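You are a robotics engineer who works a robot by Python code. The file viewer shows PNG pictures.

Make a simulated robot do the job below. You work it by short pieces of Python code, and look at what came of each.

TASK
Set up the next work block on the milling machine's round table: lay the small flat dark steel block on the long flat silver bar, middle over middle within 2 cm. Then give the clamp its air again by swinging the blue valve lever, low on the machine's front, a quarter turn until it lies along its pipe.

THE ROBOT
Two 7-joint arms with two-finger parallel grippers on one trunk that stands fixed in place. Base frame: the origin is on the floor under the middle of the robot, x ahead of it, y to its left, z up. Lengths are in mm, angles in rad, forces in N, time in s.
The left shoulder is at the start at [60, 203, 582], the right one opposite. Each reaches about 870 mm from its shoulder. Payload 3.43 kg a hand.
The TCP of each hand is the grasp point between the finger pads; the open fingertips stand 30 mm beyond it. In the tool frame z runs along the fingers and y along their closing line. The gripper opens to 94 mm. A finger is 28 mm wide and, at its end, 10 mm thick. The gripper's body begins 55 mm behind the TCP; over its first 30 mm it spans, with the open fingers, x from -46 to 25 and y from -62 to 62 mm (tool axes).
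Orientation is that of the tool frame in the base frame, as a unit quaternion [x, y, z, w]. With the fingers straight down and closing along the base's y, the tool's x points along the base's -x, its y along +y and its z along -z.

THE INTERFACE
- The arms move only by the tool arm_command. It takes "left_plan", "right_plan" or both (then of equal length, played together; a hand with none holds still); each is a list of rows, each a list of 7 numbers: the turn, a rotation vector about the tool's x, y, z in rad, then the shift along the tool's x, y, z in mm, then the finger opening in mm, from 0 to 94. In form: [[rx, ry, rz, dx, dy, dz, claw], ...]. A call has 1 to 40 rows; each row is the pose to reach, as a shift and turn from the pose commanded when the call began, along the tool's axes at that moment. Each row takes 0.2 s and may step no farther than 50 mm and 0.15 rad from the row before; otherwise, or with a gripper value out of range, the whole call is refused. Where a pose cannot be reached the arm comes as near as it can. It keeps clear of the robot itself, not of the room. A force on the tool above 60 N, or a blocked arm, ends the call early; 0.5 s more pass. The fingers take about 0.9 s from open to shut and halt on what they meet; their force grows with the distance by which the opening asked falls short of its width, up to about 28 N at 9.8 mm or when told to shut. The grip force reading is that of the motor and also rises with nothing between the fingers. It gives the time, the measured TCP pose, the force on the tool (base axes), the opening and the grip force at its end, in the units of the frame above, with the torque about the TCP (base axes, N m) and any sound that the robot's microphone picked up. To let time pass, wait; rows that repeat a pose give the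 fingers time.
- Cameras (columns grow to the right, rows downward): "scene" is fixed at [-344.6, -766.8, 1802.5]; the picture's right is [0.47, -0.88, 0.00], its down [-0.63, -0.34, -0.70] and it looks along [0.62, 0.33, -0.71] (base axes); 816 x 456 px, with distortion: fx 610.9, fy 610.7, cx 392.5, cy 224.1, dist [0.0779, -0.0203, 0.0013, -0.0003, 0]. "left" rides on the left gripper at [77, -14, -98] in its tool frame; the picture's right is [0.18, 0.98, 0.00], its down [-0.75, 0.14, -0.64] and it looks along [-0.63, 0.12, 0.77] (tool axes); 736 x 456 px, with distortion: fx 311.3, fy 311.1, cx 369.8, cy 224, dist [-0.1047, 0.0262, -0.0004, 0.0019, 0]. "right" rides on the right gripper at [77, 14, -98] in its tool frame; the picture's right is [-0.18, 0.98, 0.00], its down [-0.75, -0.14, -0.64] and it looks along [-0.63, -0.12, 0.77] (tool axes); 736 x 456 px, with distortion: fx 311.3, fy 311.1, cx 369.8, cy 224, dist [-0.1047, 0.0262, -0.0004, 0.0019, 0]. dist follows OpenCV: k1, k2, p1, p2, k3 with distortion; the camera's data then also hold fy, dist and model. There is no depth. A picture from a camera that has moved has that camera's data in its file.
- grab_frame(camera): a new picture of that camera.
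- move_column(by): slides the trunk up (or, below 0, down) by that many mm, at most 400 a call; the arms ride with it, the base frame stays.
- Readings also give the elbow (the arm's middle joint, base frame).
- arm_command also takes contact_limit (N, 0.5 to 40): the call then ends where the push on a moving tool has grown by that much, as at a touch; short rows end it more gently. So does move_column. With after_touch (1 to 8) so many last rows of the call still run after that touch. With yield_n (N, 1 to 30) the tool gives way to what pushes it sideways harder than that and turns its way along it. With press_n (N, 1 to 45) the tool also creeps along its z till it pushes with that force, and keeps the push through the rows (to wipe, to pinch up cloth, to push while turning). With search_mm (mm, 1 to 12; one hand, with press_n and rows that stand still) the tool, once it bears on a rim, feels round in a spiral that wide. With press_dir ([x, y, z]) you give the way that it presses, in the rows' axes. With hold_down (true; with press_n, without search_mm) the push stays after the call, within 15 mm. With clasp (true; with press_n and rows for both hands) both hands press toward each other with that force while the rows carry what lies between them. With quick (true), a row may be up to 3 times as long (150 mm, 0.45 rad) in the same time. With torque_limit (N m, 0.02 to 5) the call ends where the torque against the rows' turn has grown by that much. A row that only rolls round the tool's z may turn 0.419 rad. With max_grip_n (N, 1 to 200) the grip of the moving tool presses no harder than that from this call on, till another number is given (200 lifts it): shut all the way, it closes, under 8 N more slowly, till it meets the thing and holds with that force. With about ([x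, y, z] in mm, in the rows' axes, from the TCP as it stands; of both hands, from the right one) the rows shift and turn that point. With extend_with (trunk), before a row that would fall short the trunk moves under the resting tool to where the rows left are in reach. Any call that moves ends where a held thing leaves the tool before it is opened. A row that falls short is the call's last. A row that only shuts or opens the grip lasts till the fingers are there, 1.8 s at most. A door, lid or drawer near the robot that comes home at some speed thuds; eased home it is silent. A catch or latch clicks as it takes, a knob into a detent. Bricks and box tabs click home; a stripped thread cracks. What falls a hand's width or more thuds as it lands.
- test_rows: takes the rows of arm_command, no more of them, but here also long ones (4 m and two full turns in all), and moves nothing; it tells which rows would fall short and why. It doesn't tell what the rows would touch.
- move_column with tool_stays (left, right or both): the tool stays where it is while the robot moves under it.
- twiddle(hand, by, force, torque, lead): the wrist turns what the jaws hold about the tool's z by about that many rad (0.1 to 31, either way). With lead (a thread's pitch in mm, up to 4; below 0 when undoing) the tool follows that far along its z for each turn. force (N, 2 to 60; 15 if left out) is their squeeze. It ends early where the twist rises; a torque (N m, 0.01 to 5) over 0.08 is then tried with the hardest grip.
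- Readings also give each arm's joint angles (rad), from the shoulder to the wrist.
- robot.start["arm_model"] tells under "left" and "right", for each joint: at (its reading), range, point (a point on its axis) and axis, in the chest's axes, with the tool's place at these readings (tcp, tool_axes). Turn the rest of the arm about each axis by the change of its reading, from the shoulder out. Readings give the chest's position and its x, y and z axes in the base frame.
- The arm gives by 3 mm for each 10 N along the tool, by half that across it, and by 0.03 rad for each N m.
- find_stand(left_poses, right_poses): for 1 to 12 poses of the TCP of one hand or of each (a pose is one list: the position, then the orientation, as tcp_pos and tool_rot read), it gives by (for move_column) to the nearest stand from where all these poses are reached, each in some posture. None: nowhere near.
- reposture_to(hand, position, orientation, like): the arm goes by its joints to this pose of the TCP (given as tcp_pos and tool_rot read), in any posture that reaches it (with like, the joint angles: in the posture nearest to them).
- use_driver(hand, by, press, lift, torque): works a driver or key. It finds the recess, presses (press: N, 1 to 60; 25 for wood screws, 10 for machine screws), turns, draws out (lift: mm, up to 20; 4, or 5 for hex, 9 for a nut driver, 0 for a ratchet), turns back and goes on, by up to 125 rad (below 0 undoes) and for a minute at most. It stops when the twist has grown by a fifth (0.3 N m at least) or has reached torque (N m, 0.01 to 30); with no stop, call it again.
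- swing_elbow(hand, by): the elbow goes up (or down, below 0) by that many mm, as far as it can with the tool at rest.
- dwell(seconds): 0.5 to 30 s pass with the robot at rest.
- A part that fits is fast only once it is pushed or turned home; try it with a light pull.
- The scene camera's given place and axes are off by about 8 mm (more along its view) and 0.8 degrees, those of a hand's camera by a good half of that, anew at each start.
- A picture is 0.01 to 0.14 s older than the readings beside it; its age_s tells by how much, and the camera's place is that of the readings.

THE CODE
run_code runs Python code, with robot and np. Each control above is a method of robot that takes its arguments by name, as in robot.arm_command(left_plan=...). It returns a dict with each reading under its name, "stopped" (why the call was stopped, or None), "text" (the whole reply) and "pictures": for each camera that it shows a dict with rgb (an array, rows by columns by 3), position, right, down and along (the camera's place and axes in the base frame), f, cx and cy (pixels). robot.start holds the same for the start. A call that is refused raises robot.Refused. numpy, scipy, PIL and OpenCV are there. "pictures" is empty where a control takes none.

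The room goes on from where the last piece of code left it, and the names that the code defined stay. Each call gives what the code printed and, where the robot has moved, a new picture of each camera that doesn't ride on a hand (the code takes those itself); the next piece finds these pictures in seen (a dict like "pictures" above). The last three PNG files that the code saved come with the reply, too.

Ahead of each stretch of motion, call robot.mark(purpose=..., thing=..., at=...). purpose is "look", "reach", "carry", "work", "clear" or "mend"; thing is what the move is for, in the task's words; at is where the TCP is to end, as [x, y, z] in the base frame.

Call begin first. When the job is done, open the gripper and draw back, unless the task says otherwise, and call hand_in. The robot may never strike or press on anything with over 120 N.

Request:
begin()

```text
The code runs in /workdir/runs/start0.
t: 0.0
left_tcp_pos: [423.3, 203.3, 856.8]
left_tool_rot: [0.0, 1.0, 0.0, -0.001]
left_wrist_force: [-0.3, 0.6, 0.3]
left_moment: [-0.03, 0.03, -0.02]
left_finger_gap: 93.9
left_grip_force: 0.0
left_joint angles: [-0.389, 0.202, 0.049, 1.089, -0.356, 1.979, 0.316]
left_elbow: [155.9, 279.5, 904.2]
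right_tcp_pos: [180.3, -462.9, 855.9]
right_tool_rot: [0.0, 1.0, 0.001, -0.001]
right_wrist_force: [0.7, 0.7, 0.8]
right_moment: [0.0, -0.02, -0.01]
right_finger_gap: 93.8
right_grip_force: 0.2
right_joint angles: [1.227, -0.426, 0.253, 1.363, -0.093, 1.899, -1.023]
right_elbow: [30.7, -211.4, 926.6]
trunk travel left (down, up): [-137.0, 113.0]
chest position: [1.2, 0.1, 580.4]
chest axes: [[1.0, 0.0, -0.0013], [0.0, 1.0, 0.0003], [0.0013, -0.0003, 1.0]]
at 0 s; pictures: scene
```

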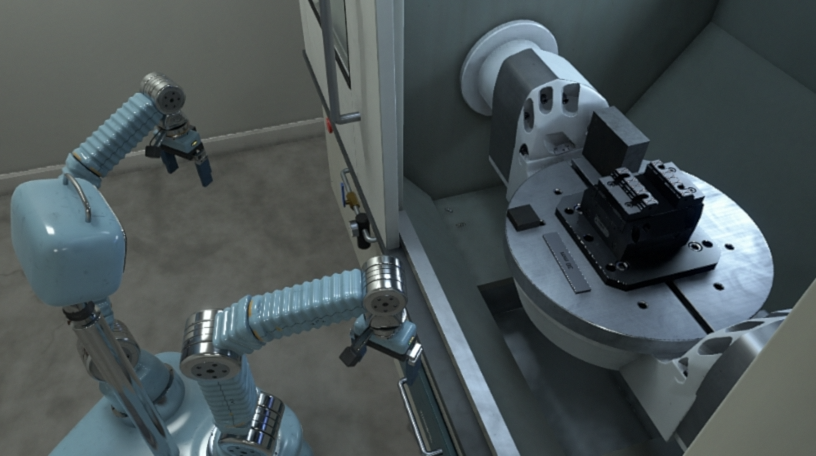

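```python
from PIL import Image
import cv2, json
s=robot.start
print(s.keys())
print(s['arm_model'])
p=s['pictures']['scene']
print({k:v for k,v in p.items() if k!='rgb'})
im=Image.fromarray(p['rgb'])
im.resize((1632,912),Image.LANCZOS).save('s.png')
L=robot.grab_frame(camera='left'); R=robot.grab_frame(camera='right')
for n,x in (('left',L),('right',R)):
    q=x['pictures'][n]
    print({k:v for k,v in q.items() if k!='rgb'})
    Image.fromarray(q['rgb']).resize((1472,912),Image.LANCZOS).save(n+'.png')
```

```text
dict_keys(['stopped', 'text', 't', 'left_tcp_pos', 'left_tool_rot', 'left_wrist_force', 'left_moment', 'left_finger_gap', 'left_grip_force', 'left_joint angles', 'left_elbow', 'right_tcp_pos', 'right_tool_rot', 'right_wrist_force', 'right_moment', 'right_finger_gap', 'right_grip_force', 'right_joint angles', 'right_elbow', 'trunk travel left (down, up)', 'chest position', 'chest axes', 'pictures', 'arm_model'])
{'left': {'at': [-0.38834, 0.20211, 0.04974, 1.08909, -0.3564, 1.9799, 0.31608], 'range': [[-2.25147, 2.25147], [-1.46608, 2.05949], [-2.56563, 2.56563], [0.03491, 2.56563], [-2.86234, 2.86234], [-2.00713, 2.00713], [-3.00197, 3.00197]], 'point': [[59.4, 147.5, -151.0], [59.2, 203.0, 1.1], [78.2, 230.3, 98.5], [155.0, 277.1, 324.3], [234.3, 264.6, 396.2], [422.0, 203.2, 482.2], [422.1, 203.1, 412.2]], 'axis': [[-0.0012, 0.3432, 0.9393], [0.3791, 0.8693, -0.3172], [-0.1846, -0.2648, -0.9465], [0.4237, 0.8475, -0.3197], [-0.8714, 0.285, -0.3994], [0.3108, 0.9505, 0.0001], [-0.0016, 0.0004, 1.0]], 'slides': [False, False, False, False, False, False, False], 'tcp': [422.3, 203.1, 277.2], 'tool_axes': [[-1.0, 0.0, -0.0016], [0.0, 1.0, -0.0004], [0.0016, -0.0004, -1.0]]}, 'right': {'at': [1.22627, -0.42586, 0.25395, 1.3631, -0.09303, 1.89962, -1.02206], 'range':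 [[-2.25147, 2.25147], [-1.46608, 2.05949], [-2.56563, 2.56563], [0.03491, 2.56563], [-2.86234, 2.86234], [-2.00713, 2.00713], [-3.00197, 3.00197]], 'point': [[59.4, -147.2, -150.9], [59.2, -202.6, 1.2], [44.7, -197.1, 103.0], [30.4, -214.9, 344.9], [71.4, -288.6, 412.0], [177.7, -462.6, 481.4], [177.8, -462.5, 411.4]], 'axis': [[0.0012, 0.3426, -0.9395], [0.9411, 0.3173, 0.1169], [-0.1408, 0.0532, 0.9886], [0.8337, 0.545, 0.0894], [0.4935, -0.8078, 0.3223], [0.8531, 0.5217, 0.0015], [0.0009, 0.0014, -1.0]], 'slides': [False, False, False, False, False, False, False], 'tcp': [177.9, -462.3, 276.4], 'tool_axes': [[-1.0, -0.0002, -0.0009], [-0.0002, 1.0, 0.0014], [0.0009, 0.0014, -1.0]]}}
{'position': array([-344.6, -766.8, 1802.5]), 'right': array([ 0.4724, -0.8814,  0.    ]), 'down': array([-0.626 , -0.3355, -0.704 ]), 'along': array([ 0.6205,  0.3326, -0.7102]), 'f': 610.9, 'cx': 392.5, 'cy': 224.1, 'fy': 610.7, 'dist': array([ 0.0779, -0.0203,  0.0013, -0.0003,  0.    ]), 'model': 'radial', 'age_s': 0.079}
{'position': array([348.5, 188.2, 954.2]), 'right': array([-1.860e-01,  9.825e-01,  9.000e-04]), 'down': array([0.7547, 0.1423, 0.6404]), 'along': array([ 0.6291,  0.1198, -0.768 ]), 'f': 311.3, 'cx': 369.8, 'cy': 224.0, 'fy': 311.1, 'dist': array([-0.1047,  0.0262, -0.0004,  0.0019,  0.    ]), 'model': 'radial', 'age_s': 0.038}
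{'position': array([ 103. , -448.4,  952.4]), 'right': array([0.1855, 0.9826, 0.0011]), 'down': array([ 0.7548, -0.1432,  0.6401]), 'along': array([ 0.6291, -0.118 , -0.7683]), 'f': 311.3, 'cx': 369.8, 'cy': 224.0, 'fy': 311.1, 'dist': array([-0.1047,  0.0262, -0.0004,  0.0019,  0.    ]), 'model': 'radial', 'age_s': 0.052}
at 0 s; pictures: s.png, left.png, right.png
```

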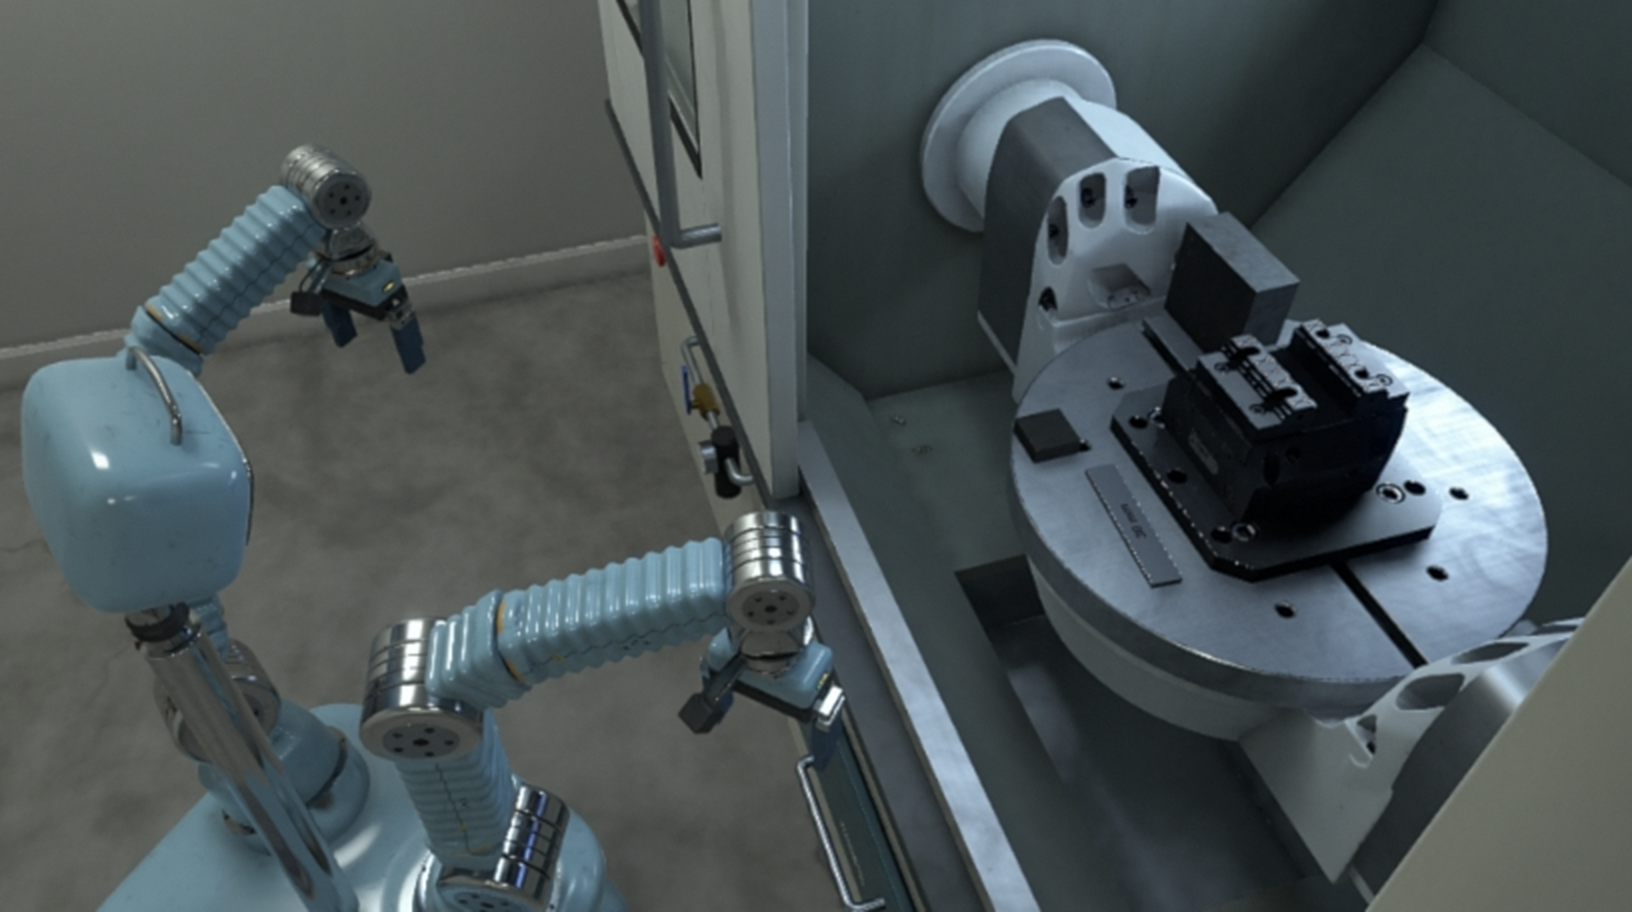

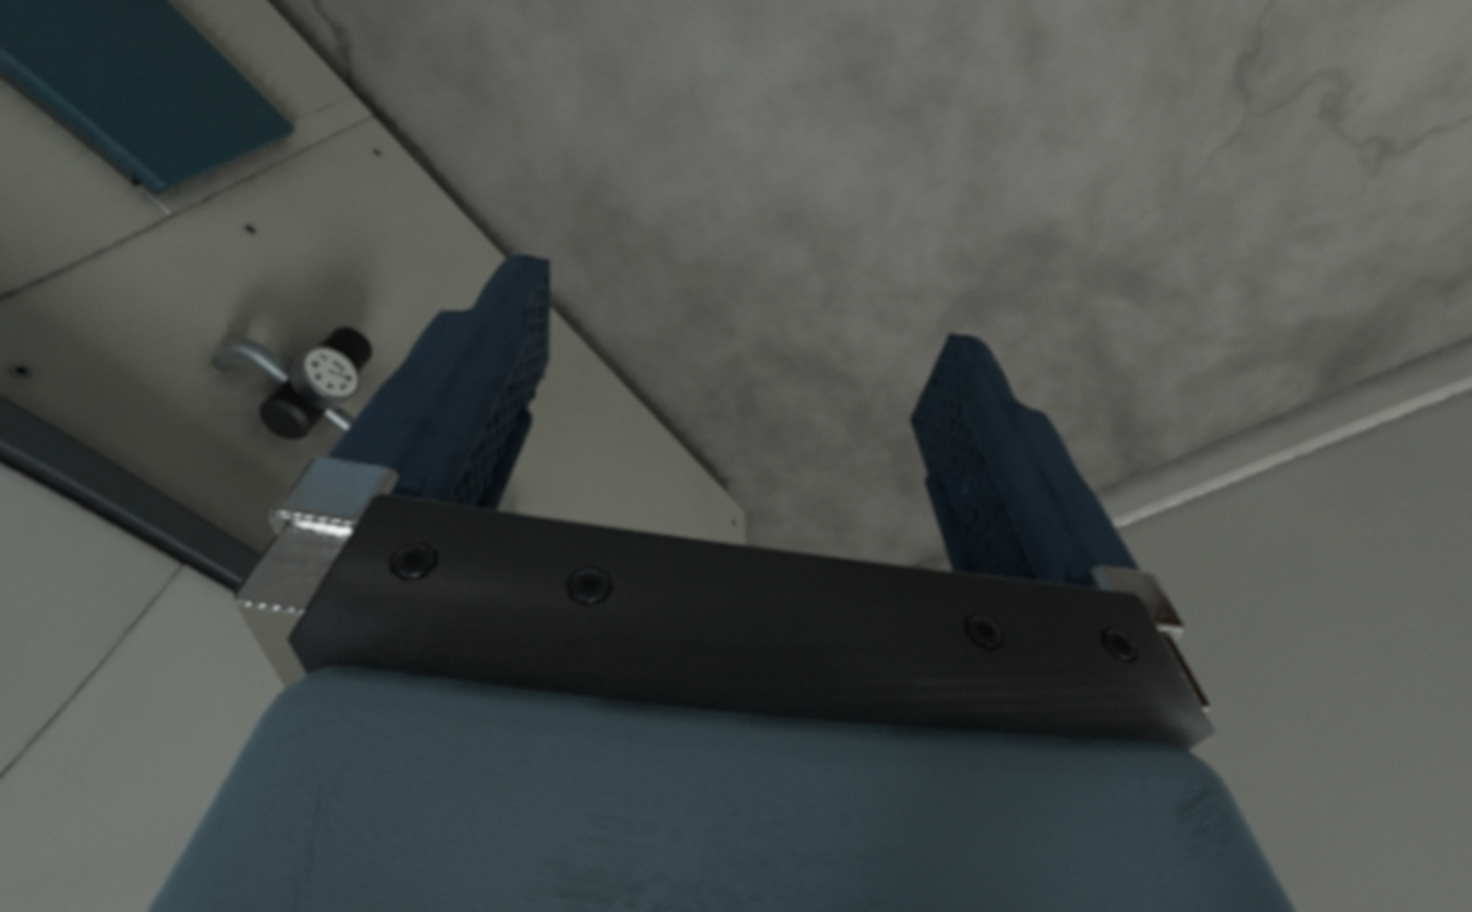

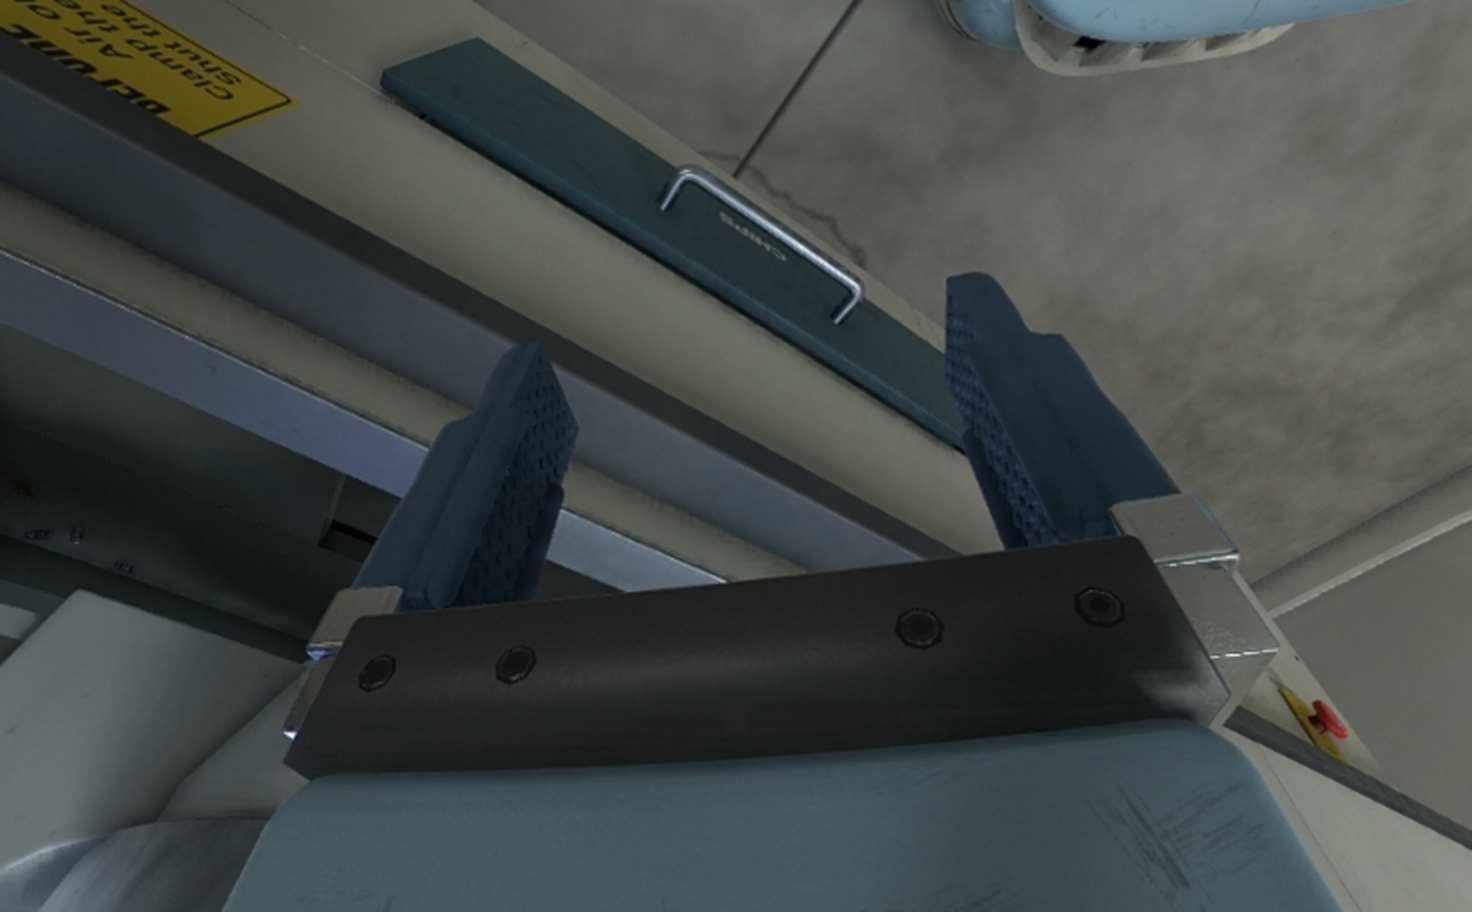

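```python
R0=R['pictures']['right']; L0=L['pictures']['left']; S0=s['pictures']['scene']
Image.fromarray(R0['rgb'][0:90,0:180]).rotate(180).resize((1440,720),Image.LANCZOS).save('a.png')
Image.fromarray(S0['rgb'][150:330,480:720]).resize((1440,1080),Image.LANCZOS).save('b.png')
Image.fromarray(S0['rgb'][150:280,310:420]).resize((990,1170),Image.LANCZOS).save('c.png')
```

```text
at 0 s; pictures: a.png, b.png, c.png
```

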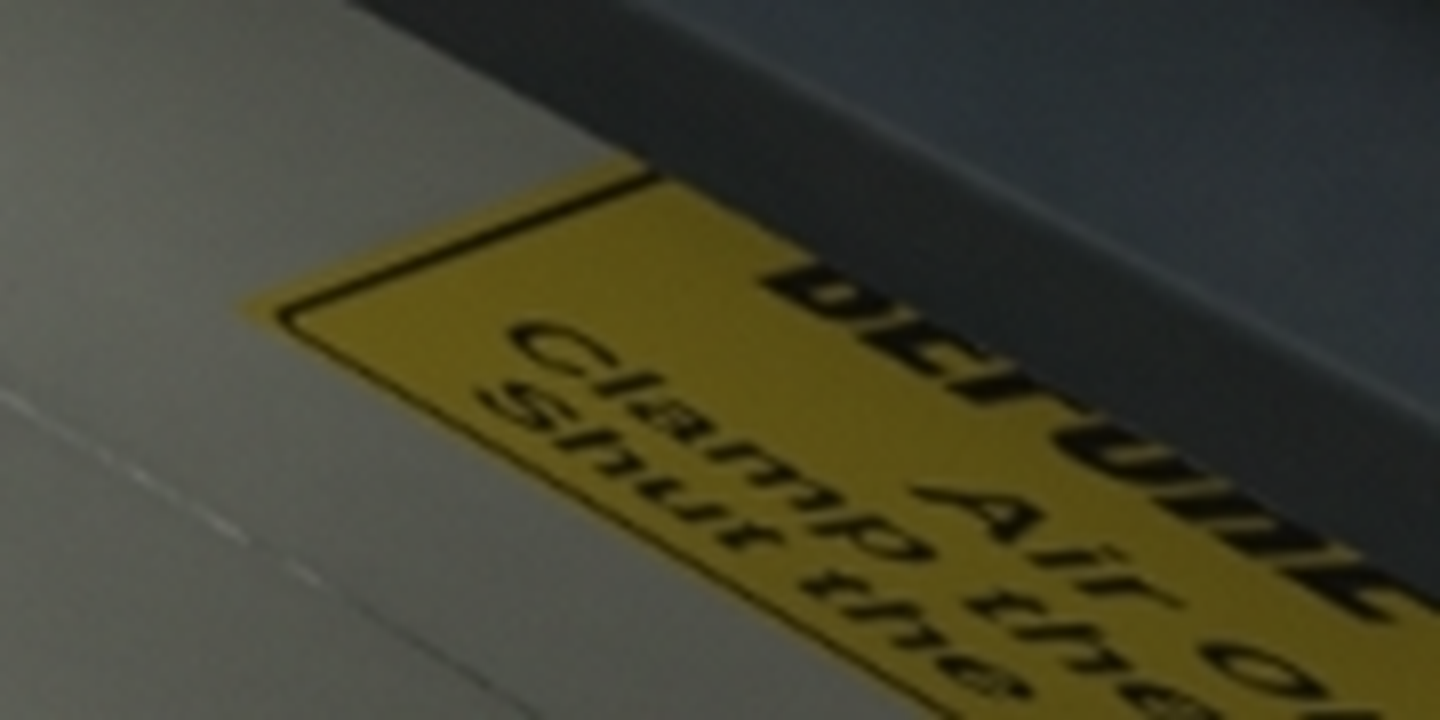

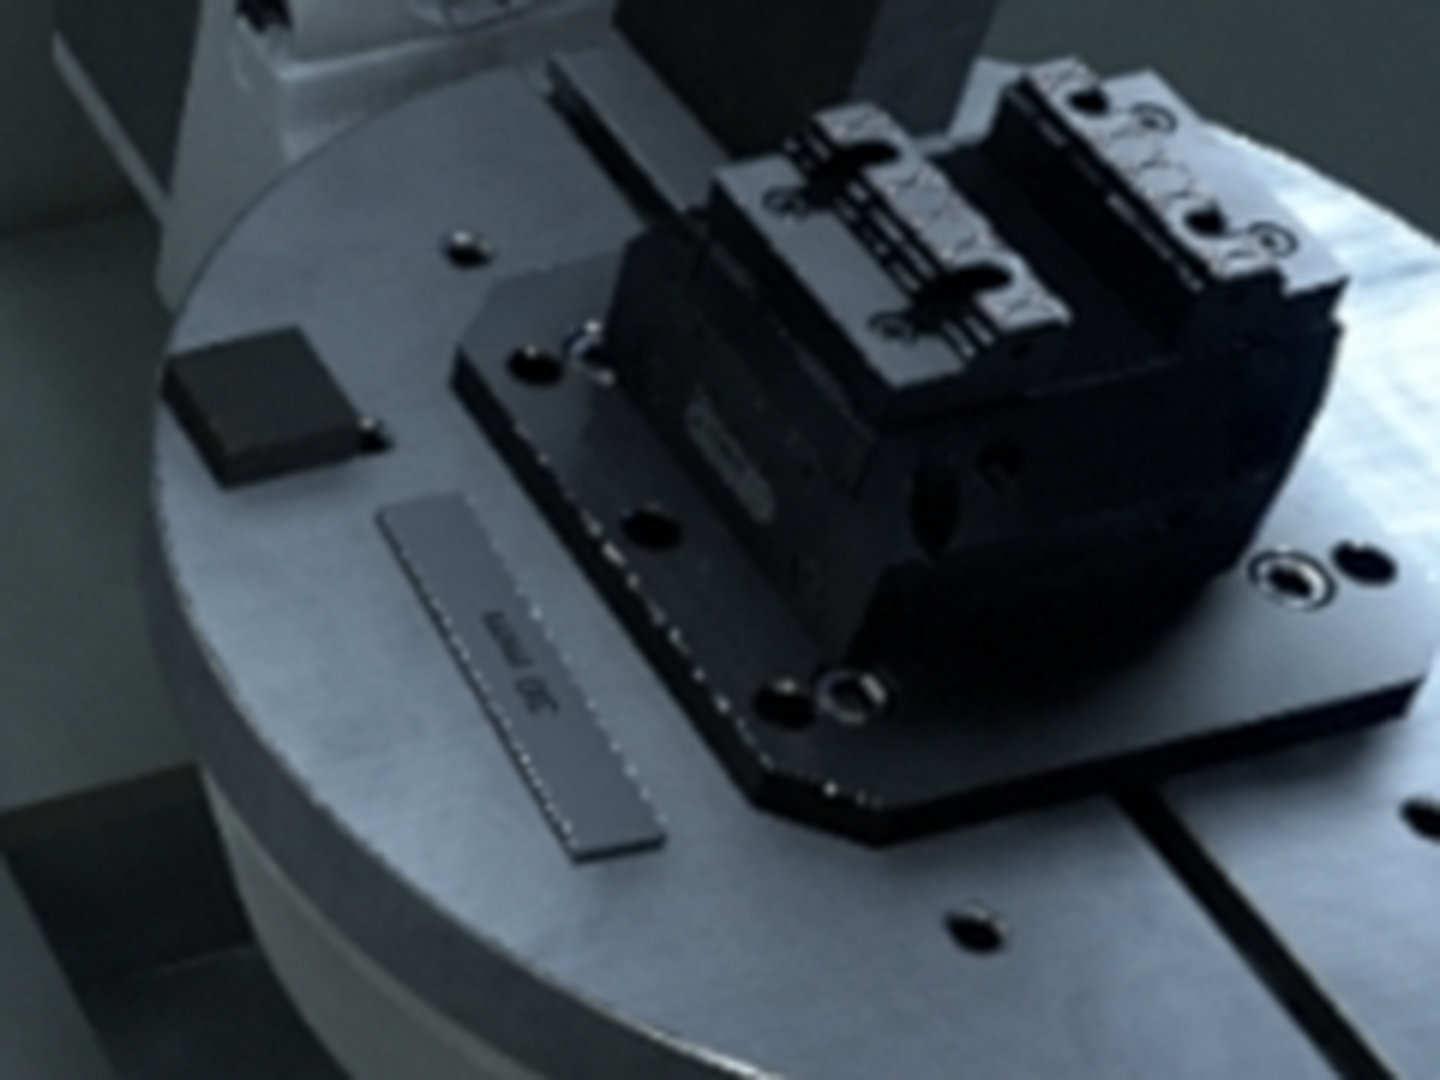

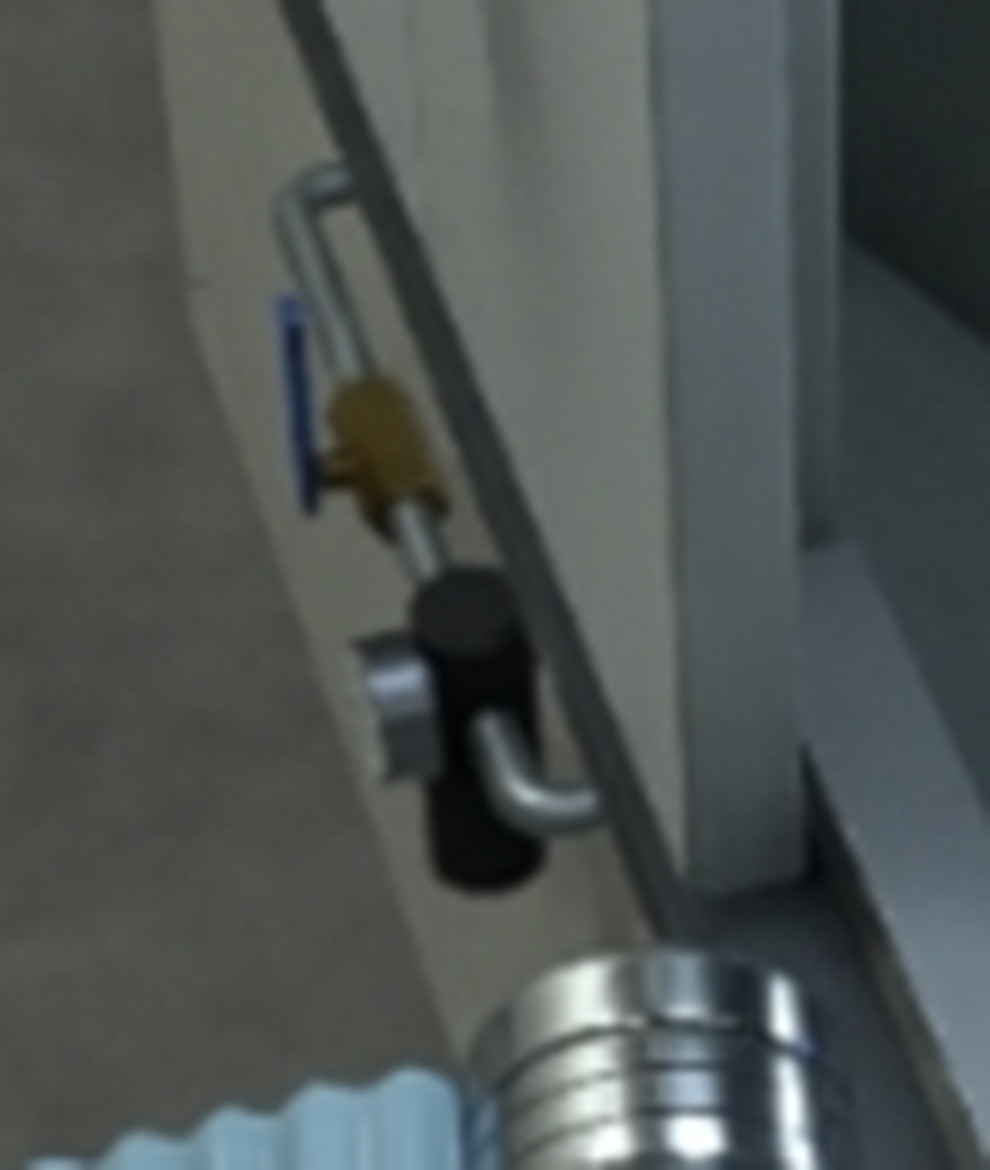

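```python
from scipy.spatial.transform import Rotation as Rot
np.set_printoptions(precision=3,suppress=True,linewidth=150)
def K(c): return np.array([[c['f'],0,c['cx']],[0,c['fy'],c['cy']],[0,0,1.]])
def Rc(c): return np.array([c['right'],c['down'],c['along']])
def ray(c,u,v):
    x=cv2.undistortPointsIter(np.array([[[u,v]]],float),K(c),np.array(c['dist']),None,None,(3,100,1e-9))[0,0]
    d=Rc(c).T@np.array([x[0],x[1],1]); return np.array(c['position'],float),d/np.linalg.norm(d)
def proj(c,P):
    P=np.atleast_2d(np.array(P,float)); q=(P-c['position'])@Rc(c).T
    return cv2.projectPoints(q,np.zeros(3),np.zeros(3),K(c),np.array(c['dist']))[0][:,0]
def onz(c,u,v,z):
    o,d=ray(c,u,v); return o+d*(z-o[2])/d[2]
def onplane(c,u,v,p,n):
    o,d=ray(c,u,v); return o+d*((np.array(p)-o)@n)/(d@n)
def tri(*obs):
    A=np.zeros((3,3));b=np.zeros(3);rs=[ray(*o) for o in obs]
    for o,d in rs:
        M=np.eye(3)-np.outer(d,d);A+=M;b+=M@o
    P=np.linalg.solve(A,b)
    return P,[round(float(np.linalg.norm(np.cross(P-o,d))),1) for o,d in rs]
def h(u,v,k=2,u0=0,v0=0): return (u0+(u+.5)/k-.5, v0+(v+.5)/k-.5)
def crop(c,u0,v0,u1,v1,k,name,gain=1,gamma=1):
    a=c['rgb'][v0:v1,u0:u1].astype(float)/255
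    a=np.clip(a*gain,0,1)**gamma
    Image.fromarray((a*255).astype(np.uint8)).resize(((u1-u0)*k,(v1-v0)*k),Image.BICUBIC).save(name)
print('gauge',tri((S0,*h(372,710,9,310,150)),(L0,*h(331,372))))
print('reg top',tri((S0,*h(467,610,9,310,150)),(L0,*h(285,417))))
print('pipe in',tri((S0,*h(600,805,9,310,150)),(L0,*h(222,357))))
print('estop',tri((S0,*h(657,250)),(R0,*h(1328,718))))
print('handle',tri((S0,*h(803,765)),(R0,*h(857,287))))
print('handle2',tri((S0,*h(853,908)),(R0,*h(687,173))))
# floor line
for uv in [(270,0),(375,115),(505,255),(740,505)]: print('floor L',onz(L0,*h(*uv),0))
for uv in [(470,0),(700,150),(940,325)]: print('floor R',onz(R0,*h(*uv),0))
# sill
for z in (700,750,800):
  print(z,[onz(S0,*h(*uv),z) for uv in [(810,422),(1035,905),(800,470),(985,905),(607,100),(775,500)]])
for z in (700,750,800,850):
  P=[onz(S0,*h(*uv,6,480,150),z) for uv in [(377,512),(468,490),(665,832),(577,853)]]
  Q=[onz(S0,*h(*uv,6,480,150),z+12) for uv in [(165,357),(298,325),(360,422),(224,457)]]
  print(z,np.mean(P,0),[np.linalg.norm(P[i]-P[i-1]).round(1) for i in range(4)],np.mean(Q,0),[np.linalg.norm(Q[i]-Q[i-1]).round(1) for i in range(4)])
```

```text
gauge (array([667.668, -86.903, 552.841]), [6.2, 6.2])
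reg top (array([ 690.096, -110.656,  588.946]), [6.0, 6.0])
pipe in (array([ 663.272, -172.782,  557.66 ]), [5.0, 5.0])
estop (array([1027.512,  206.254,  588.805]), [4.3, 4.3])
handle (array([ 425.802, -377.244,  317.162]), [5.6, 5.6])
handle2 (array([ 258.502, -528.473,  370.616]), [6.8, 6.8])
floor L [ 485.647 -421.126    0.   ]
floor L [ 612.482 -298.143    0.   ]
floor L [ 800.126 -112.95     0.   ]
floor L [1286.488  366.407    0.   ]
floor R [  71.37  -800.026    0.   ]
floor R [ 319.182 -547.723    0.   ]
floor R [ 674.021 -203.812    0.   ]
700 [array([ 676.734, -255.449,  700.   ]), array([ 207.149, -730.978,  700.   ]), array([ 594.182, -284.14 ,  700.   ]), array([ 185.132, -690.84 ,  700.   ]), array([1230.845,  433.03 ,  700.   ]), array([ 534.94 , -280.819,  700.   ])]
750 [array([ 630.415, -278.639,  750.   ]), array([ 182.126, -732.603,  750.   ]), array([ 551.607, -306.03 ,  750.   ]), array([ 161.108, -694.285,  750.   ]), array([1159.396,  378.616,  750.   ]), array([ 495.052, -302.859,  750.   ])]
800 [array([ 584.096, -301.83 ,  800.   ]), array([ 157.104, -734.227,  800.   ]), array([ 509.032, -327.919,  800.   ]), array([ 137.084, -697.73 ,  800.   ]), array([1087.947,  324.202,  800.   ]), array([ 455.164, -324.899,  800.   ])]
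700 [ 707.098 -672.278  700.   ] [np.float64(184.1), np.float64(41.8), np.float64(185.4), np.float64(36.8)] [ 795.712 -532.906  712.   ] [np.float64(62.4), np.float64(62.9), np.float64(61.6), np.float64(63.2)]
750 [ 659.402 -676.564  750.   ] [np.float64(175.7), np.float64(39.9), np.float64(177.0), np.float64(35.1)] [ 743.428 -543.63   762.   ] [np.float64(59.5), np.float64(60.1), np.float64(58.8), np.float64(60.3)]
800 [ 611.706 -680.851  800.   ] [np.float64(167.4), np.float64(38.0), np.float64(168.6), np.float64(33.4)] [ 691.144 -554.354  812.   ] [np.float64(56.7), np.float64(57.2), np.float64(56.0), np.float64(57.4)]
850 [ 564.01  -685.138  850.   ] [np.float64(159.0), np.float64(36.1), np.float64(160.1), np.float64(31.8)] [ 638.86  -565.078  862.   ] [np.float64(53.8), np.float64(54.3), np.float64(53.1), np.float64(54.5)]
at 0 s; pictures: none, as the robot has not moved
```

```python
ang=np.radians(44.5)
A_=np.array([np.cos(ang),np.sin(ang),0]);N_=np.array([np.sin(ang),-np.cos(ang),0]);Z_=np.array([0,0,1.])
def M(p): p=np.array(p); return np.array([p@A_,p@N_,p[2]])
def W(a,n,z): return a*A_+n*N_+z*Z_
def ori(yaw_y,tilt):
    # tool y horizontal at azimuth yaw_y (deg); fingers tilted forward from straight down by tilt (deg)
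    y=np.array([np.cos(np.radians(yaw_y)),np.sin(np.radians(yaw_y)),0]); f=np.array([y[1],-y[0],0])
    z=f*np.sin(np.radians(tilt))-Z_*np.cos(np.radians(tilt)); x=np.cross(y,z)
    return Rot.from_matrix(np.array([x,y,z]).T)
rim=[(1012,470),(1020,405),(1060,357),(1130,323),(1420,375),(1490,425),(1535,485),(1547,540),(1530,600),(1380,675),(1290,675),(1200,655),(1120,612),(1050,550)]
for z in (800,850,900):
  P=np.array([onz(S0,*h(*uv,6,480,150),z+4) for uv in [(377,512),(468,490),(665,832),(577,853)]])
  Q=np.array([onz(S0,*h(*uv,6,480,150),z+12) for uv in [(165,357),(298,325),(360,422),(224,457)]])
  r=np.array([onz(S0,*h(*uv),z) for uv in rim])[:,:2]
  sol=np.linalg.lstsq(np.c_[2*r,np.ones(len(r))],(r**2).sum(1),rcond=None)[0]
  print('z',z,'table',M([*sol[:2],z]),np.sqrt(sol[2]+sol[0]**2+sol[1]**2))
  print(' bar',[M(p).round() for p in P],P.mean(0)); print(' blk',[M(p).round() for p in Q],Q.mean(0))
  print(' plate',[M(onz(S0,*h(*uv,6,480,150),z)).round() for uv in [(452,382),(755,803),(880,848),(1405,712)]])
  for t in (20,30,35,40,45,50,60):
    o=ori(44.5,t); zt=o.as_matrix()[:,2]
    poses=[list(np.array([*c[:2],z+10])-zt*20)+list(o.as_quat()) for c in (P.mean(0),Q.mean(0))]
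    poses+=[[p[0],p[1],p[2]+30]+p[3:] for p in poses]
    print('  ',t,robot.find_stand(right_poses=poses)['text'])
print('door edge',[M(onplane(S0,*h(*uv),W(0,n,0),N_)).round() for uv,n in [((775,497),590),((755,0),590),((810,422),670),((607,100),590)]])
print('right jamb',[M(onplane(S0,*h(*uv),W(0,n,0),N_)).round() for uv,n in [((1632,555),625),((1380,912),625),((1632,555),670),((1380,912),670)]])
```

```text
z 800 table [ -13.258 1091.419  800.   ] 279.8397137112849
 bar [array([ 39., 898., 804.]), array([ 40., 936., 804.]), array([-127.,  924.,  804.]), array([-127.,  891.,  804.])] [ 607.89  -681.194  804.   ]
 blk [array([131., 852., 812.]), array([134., 909., 812.]), array([ 78., 908., 812.]), array([ 75., 851., 812.])] [ 691.144 -554.354  812.   ]
 plate [array([ 98., 959., 800.]), array([-122.,  963.,  800.]), array([-151.,  993.,  800.]), array([-146., 1201.,  800.])]
   20 by: None
   30 by: None
   35 by: None
   40 by: None
   45 by: None
   50 by: None
   60 by: 100.0
z 850 table [ -51.661 1052.215  850.   ] 265.8826207581045
 bar [array([ -2., 868., 854.]), array([ -1., 904., 854.]), array([-160.,  893.,  854.]), array([-160.,  861.,  854.])] [ 560.194 -685.481  854.   ]
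 blk [array([ 85., 824., 862.]), array([ 87., 878., 862.]), array([ 34., 878., 862.]), array([ 32., 823., 862.])] [ 638.86  -565.078  862.   ]
 plate [array([ 54., 927., 850.]), array([-155.,  930.,  850.]), array([-182.,  959.,  850.]), array([-178., 1156.,  850.])]
   20 by: None
   30 by: None
   35 by: None
   40 by: None
   45 by: None
   50 by: 100.0
   60 by: 100.0
z 900 table [ -90.064 1013.012  900.   ] 251.92552780492207
 bar [array([-43., 838., 904.]), array([-42., 872., 904.]), array([-193.,  862.,  904.]), array([-193.,  832.,  904.])] [ 512.498 -689.767  904.   ]
 blk [array([ 39., 797., 912.]), array([ 41., 848., 912.]), array([ -9., 847., 912.]), array([-12., 796., 912.])] [ 586.576 -575.803  912.   ]
 plate [array([ 10., 894., 900.]), array([-188.,  897.,  900.]), array([-214.,  924.,  900.]), array([-210., 1112.,  900.])]
   20 by: None
   30 by: None
   35 by: None
   40 by: None
   45 by: None
   50 by: None
   60 by: 100.0
door edge [array([238., 590., 646.]), array([ 291.,  590., 1279.]), array([345., 670., 658.]), array([1467.,  590.,  540.])]
right jamb [array([-617.,  625., 1505.]), array([-623.,  625., 1267.]), array([-593.,  670., 1463.]), array([-600.,  670., 1192.])]
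at 0 s; pictures: scene
```

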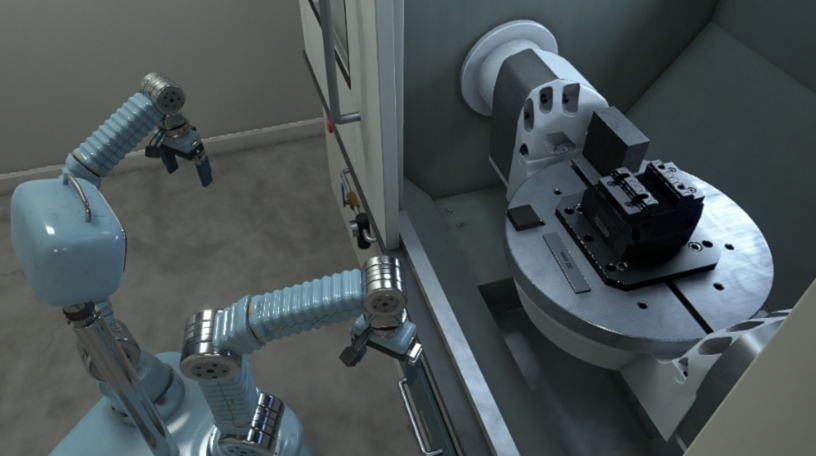

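```python
from scipy.optimize import least_squares
AM=s['arm_model']
def fk(hand,q,chest=None,axes=None,pts=False):
    m=AM[hand];Rm=np.eye(3);t=np.zeros(3);P=[]
    for i in range(7):
        p=np.array(m['point'][i]);ax=np.array(m['axis'][i]);ax=ax/np.linalg.norm(ax)
        P.append(Rm@p+t)
        r=Rot.from_rotvec(ax*(q[i]-m['at'][i])).as_matrix()
        t=Rm@(p-r@p)+t;Rm=Rm@r
    c=np.array(chest if chest is not None else s['chest position'])
    pos=Rm@np.array(m['tcp'])+t+c;Ro=Rm@np.array(m['tool_axes']).T
    return (pos,Ro,[x+c for x in P]) if pts else (pos,Ro)
def ik(hand,pos,o,q0,chest):
    rg=np.array(AM[hand]['range']);q0=np.clip(q0,rg[:,0]+1e-3,rg[:,1]-1e-3)
    def f(q):
        p,Ro=fk(hand,q,chest);return np.r_[p-pos,300*Rot.from_matrix(Ro@o.as_matrix().T).as_rotvec(),0.3*(q-q0)]
    r=least_squares(f,q0,bounds=(rg[:,0],rg[:,1]));return r.x,np.linalg.norm(r.fun[:6])
ch=np.array(s['chest position'])+[0,0,110]
for nm,c in (('blk',[581,-577,912]),('bar',[508,-690,916]),('bar+25',[508,-690,941])):
  for t in (45,50,55,60,65):
    o=ori(44,t);zt=o.as_matrix()[:,2];p=np.array(c)-zt*22
    q,e=ik('right',p,o,np.array(s['right_joint angles']),ch)
    _,_,P=fk('right',q,ch,pts=True)
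    print(nm,t,q.round(2),round(e,1),'wrist dist',np.linalg.norm(p-205*zt-P[1]).round(),'elbow',M(P[3]).round())
def totool(p,hand,rd): return Rot.from_quat(rd[hand+'_tool_rot']).inv().apply(np.array(p)-rd[hand+'_tcp_pos'])
crop(R0,150,120,330,320,6,'a.png',2.2,.8);crop(R0,450,110,630,310,6,'b.png',2.2,.8);crop(S0,325,250,445,400,8,'c.png',1.4,.8)
```

```text
blk 45 [ 0.44  0.3   0.27  0.99 -0.82  1.09  0.56] 0.0 wrist dist 616.0 elbow [-119.  384.  974.]
blk 50 [ 0.51  0.24  0.33  1.13 -0.92  0.97  0.66] 0.0 wrist dist 597.0 elbow [-132.  370.  982.]
blk 55 [ 0.57  0.19  0.39  1.25 -1.03  0.86  0.78] 0.0 wrist dist 578.0 elbow [-142.  358.  988.]
blk 60 [ 0.64  0.16  0.44  1.36 -1.17  0.76  0.92] 0.0 wrist dist 560.0 elbow [-149.  349.  992.]
blk 65 [ 0.71  0.13  0.5   1.45 -1.35  0.69  1.1 ] 0.0 wrist dist 542.0 elbow [-154.  341.  995.]
bar 45 [ 0.7   0.29  0.2   0.84 -0.5   1.05  0.18] 0.0 wrist dist 632.0 elbow [-152.  391.  965.]
bar 50 [ 0.75  0.21  0.24  1.01 -0.54  0.88  0.24] 0.0 wrist dist 613.0 elbow [-162.  370.  977.]
bar 55 [ 0.8   0.15  0.27  1.15 -0.59  0.72  0.31] 0.0 wrist dist 594.0 elbow [-168.  353.  986.]
bar 60 [ 0.84  0.11  0.29  1.27 -0.67  0.57  0.4 ] 0.0 wrist dist 575.0 elbow [-171.  339.  993.]
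bar 65 [ 0.88  0.07  0.3   1.37 -0.8   0.43  0.54] 0.0 wrist dist 557.0 elbow [-173.  328.  997.]
bar+25 45 [ 0.64  0.34  0.16  0.67 -0.49  1.16  0.14] 0.0 wrist dist 648.0 elbow [-141.  405.  956.]
bar+25 50 [ 0.71  0.24  0.23  0.88 -0.54  0.97  0.21] 0.0 wrist dist 628.0 elbow [-156.  379.  973.]
bar+25 55 [ 0.77  0.17  0.27  1.04 -0.58  0.8   0.27] 0.0 wrist dist 609.0 elbow [-165.  359.  983.]
bar+25 60 [ 0.82  0.12  0.3   1.17 -0.64  0.65  0.35] 0.0 wrist dist 590.0 elbow [-169.  343.  991.]
bar+25 65 [ 0.87  0.08  0.32  1.29 -0.73  0.5   0.46] 0.0 wrist dist 572.0 elbow [-172.  331.  997.]
at 0 s; pictures: a.png, b.png, c.png
```

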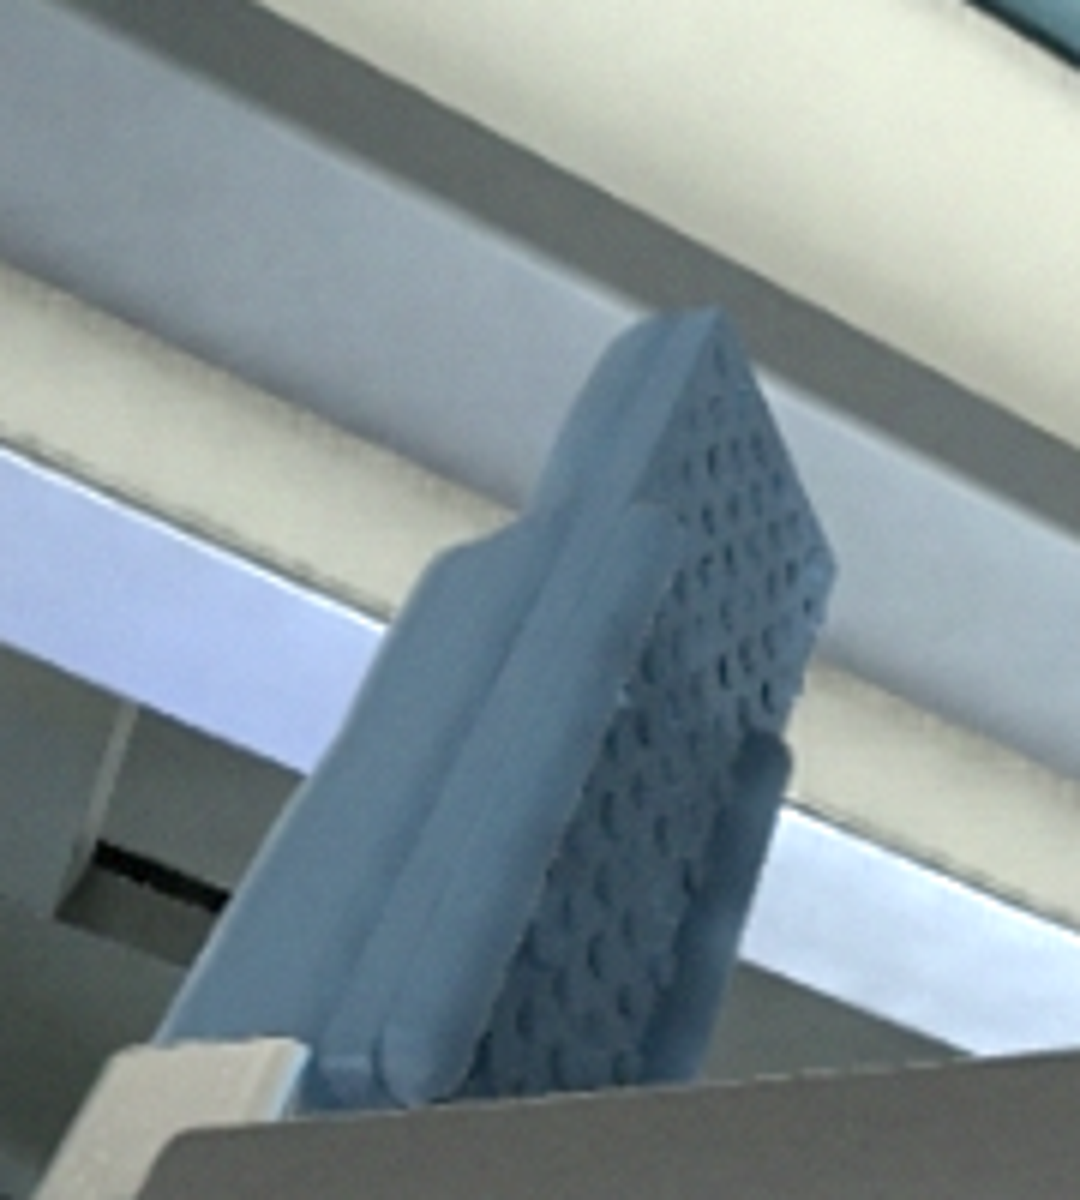

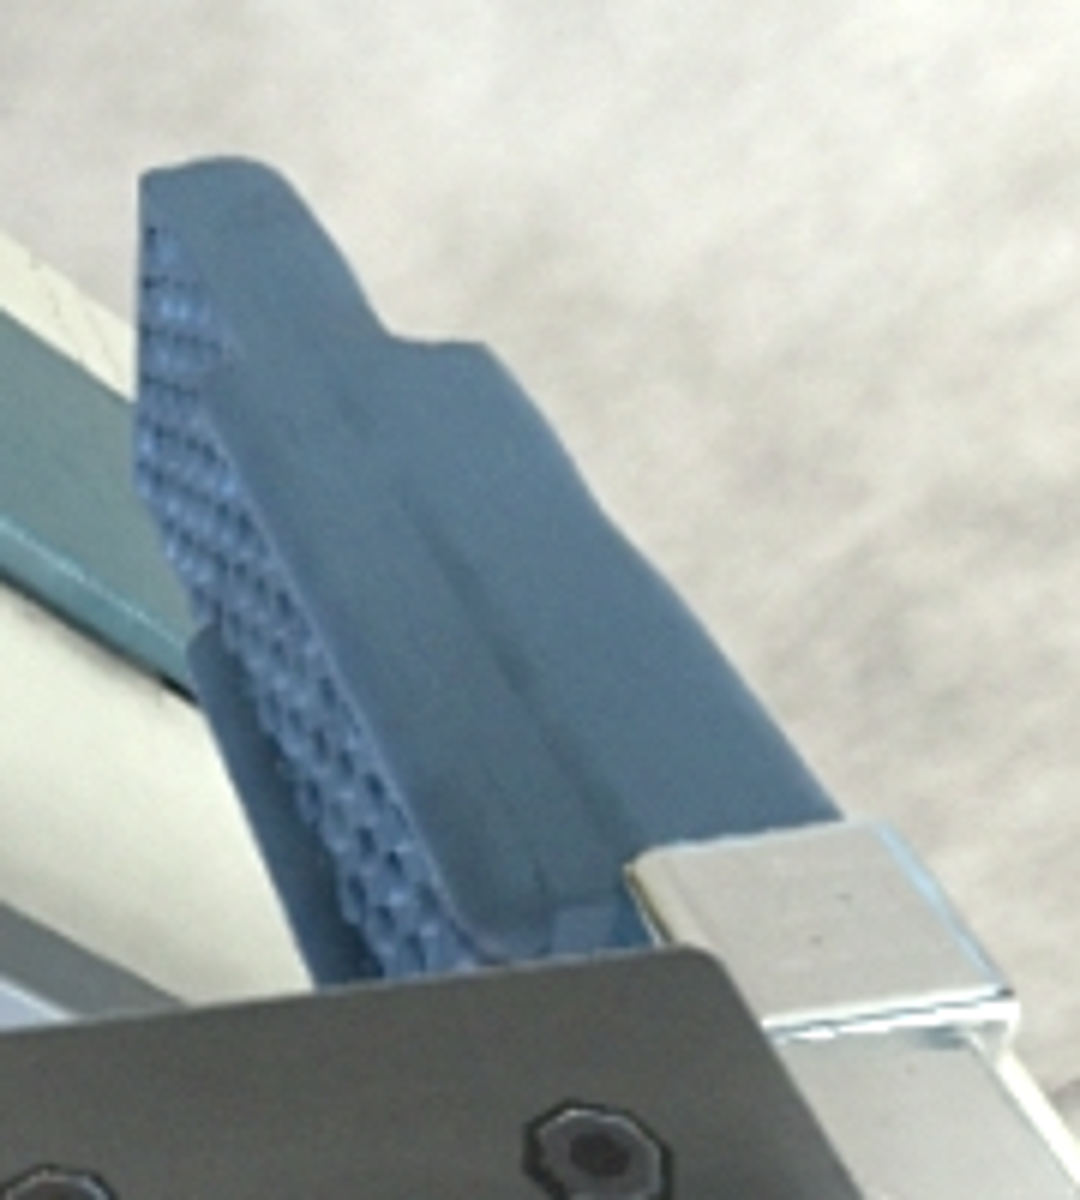

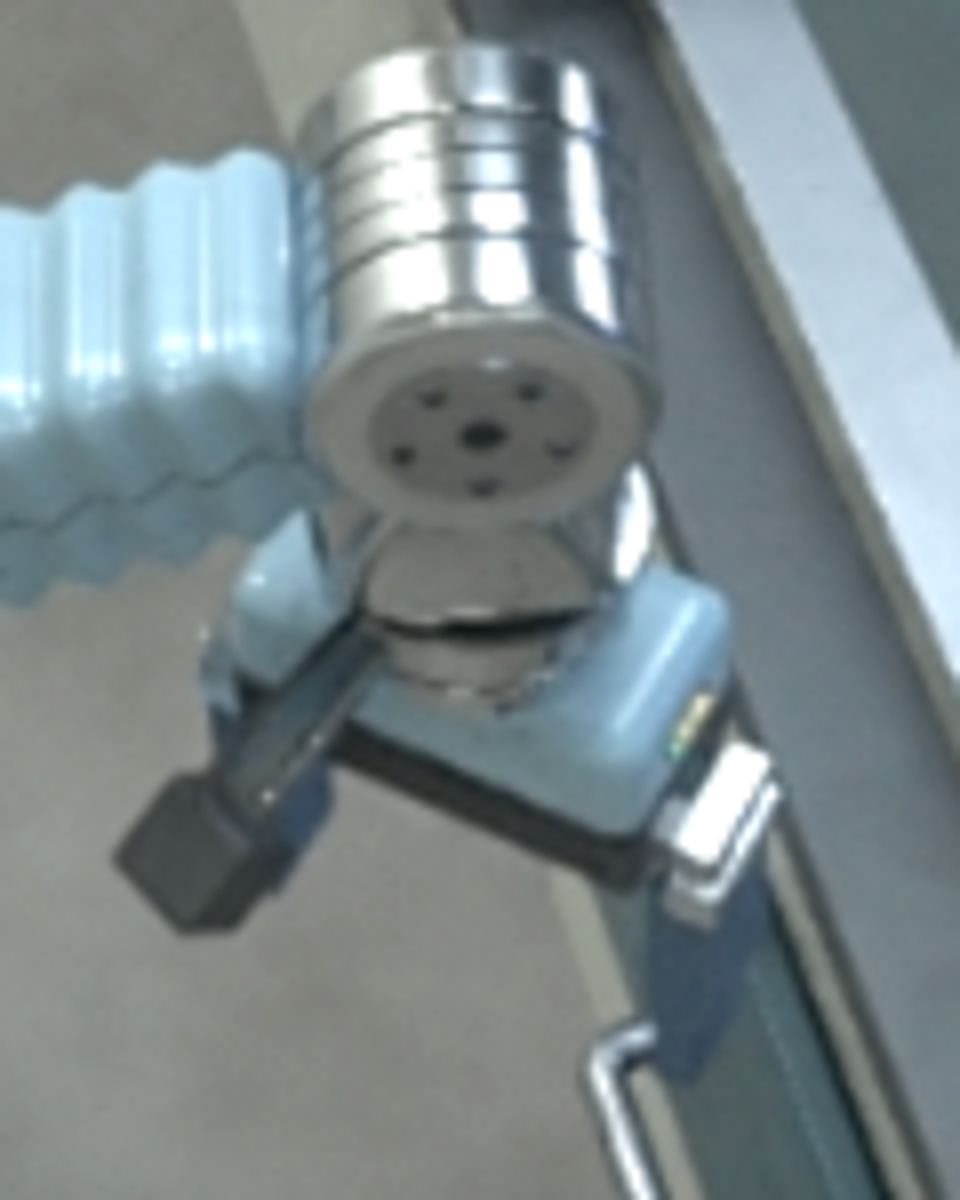

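```python
cur=dict(s)
def upd(r):
    cur.update({k:v for k,v in r.items() if k not in('pictures',)});return r
def pose(hand): return np.array(cur[hand+'_tcp_pos'],float),Rot.from_quat(cur[hand+'_tool_rot'])
def torows(hand,poses,base=None):
    p0,o0=base or pose(hand)
    return [[float(x) for x in (*(o0.inv()*o).as_rotvec(),*o0.inv().apply(np.array(p)-p0),g)] for p,o,g in poses]
def ease(n):
    t=np.arange(1,n+1)/n;return 0.35*t+0.65*(3*t**2-2*t**3)
def line(p0,o0,p1,o1,g0,g1,n,via=None):
    rv=(o0.inv()*o1).as_rotvec();out=[]
    for u in ease(n):
        p=p0+(p1-p0)*u if via is None else (1-u)**2*p0+2*u*(1-u)*via+u*u*p1
        out.append((p,o0*Rot.from_rotvec(rv*u),g0+(g1-g0)*u))
    return out
def show(r,hand):
    print('t',r['t'],'stopped',r['stopped'],'tcp',r[hand+'_tcp_pos'],'M',M(r[hand+'_tcp_pos']).round(1),'F',r[hand+'_wrist_force'],'Mo',r[hand+'_moment'],'gap',r[hand+'_finger_gap'],'grip',r[hand+'_grip_force'],'q',r[hand+'_joint angles'])
p0,o0=pose('right')
for uv,yy in ((h(718,308,6,150,120),-47),(h(836,570,6,150,120),-47),(h(140,175,6,450,110),47),(h(136,480,6,450,110),47)):
    print(totool(onplane(R0,*uv,p0+o0.apply([0,yy,0]),o0.apply([0,1,0])),'right',s))
oG=ori(43.5,50);pPre=W(10,735,1000)
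robot.mark(purpose='reach',thing='small flat dark steel block',at=[float(x) for x in pPre])
r=upd(robot.move_column(by=110));print(r['text'])
p0,o0=pose('right')
rows=torows('right',line(p0,o0,pPre,oG,94,80,13))
tr=robot.test_rows(right_plan=rows);print(tr['text'])
```

```text
[ 12.575 -47.     33.412]
[-15.036 -47.     33.818]
[15.318 47.    25.455]
[-10.552  47.     25.131]
t: 1.9
left_tcp_pos: [423.8, 202.2, 965.8]
left_tool_rot: [0.0, 1.0, 0.0, -0.001]
left_wrist_force: [0.5, -0.2, -0.5]
left_moment: [-0.02, 0.0, -0.01]
left_finger_gap: 93.9
left_grip_force: 0.1
left_joint angles: [-0.391, 0.201, 0.047, 1.093, -0.356, 1.979, 0.316]
left_elbow: [154.4, 276.7, 1015.5]
right_tcp_pos: [180.5, -463.6, 965.5]
right_tool_rot: [0.0, 1.0, 0.001, -0.001]
right_wrist_force: [0.1, 0.4, 0.3]
right_moment: [-0.01, -0.02, -0.05]
right_finger_gap: 93.8
right_grip_force: 0.1
right_joint angles: [1.223, -0.426, 0.253, 1.367, -0.094, 1.897, -1.021]
right_elbow: [31.5, -212.8, 1036.3]
trunk travel left (down, up): [-247.0, 3.0]
chest position: [0.9, -0.3, 691.2]
chest axes: [[1.0, 0.0, -0.0013], [0.0, 1.0, 0.0003], [0.0013, -0.0003, 1.0]]
every row is in reach
at 2 s; pictures: scene
```

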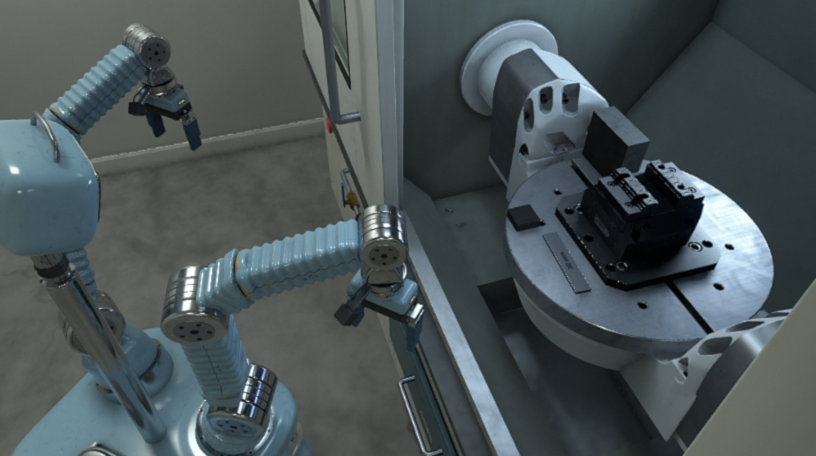

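```python
S1=seen['scene'];rd1=dict(cur)
L1=robot.grab_frame(camera='left')['pictures']['left'];R1=robot.grab_frame(camera='right')['pictures']['right']
r=upd(robot.arm_command(right_plan=rows));show(r,'right');print(r['chest position'])
R2=robot.grab_frame(camera='right')['pictures']['right'];rd2=dict(cur)
S2=robot.grab_frame(camera='scene')['pictures']['scene']
crop(R2,0,0,736,456,2,'a.png',1.3,.8);crop(S2,380,80,620,300,5,'b.png',1.3,.8);crop(L1,0,0,736,456,2,'c.png',1.5,.8)
```

```text
t 5.9 stopped None tcp [521.1, -514.8, 1003.5] M [  10.8  732.4 1003.5] F [0.0, 0.5, -0.2] Mo [0.01, -0.03, -0.01] gap 79.2 grip 0.2 q [2.194, -0.286, 1.677, 1.117, -0.309, 0.991, 0.368]
[1.4, -0.3, 691.1]
at 6 s; pictures: scene, a.png, b.png, c.png
```

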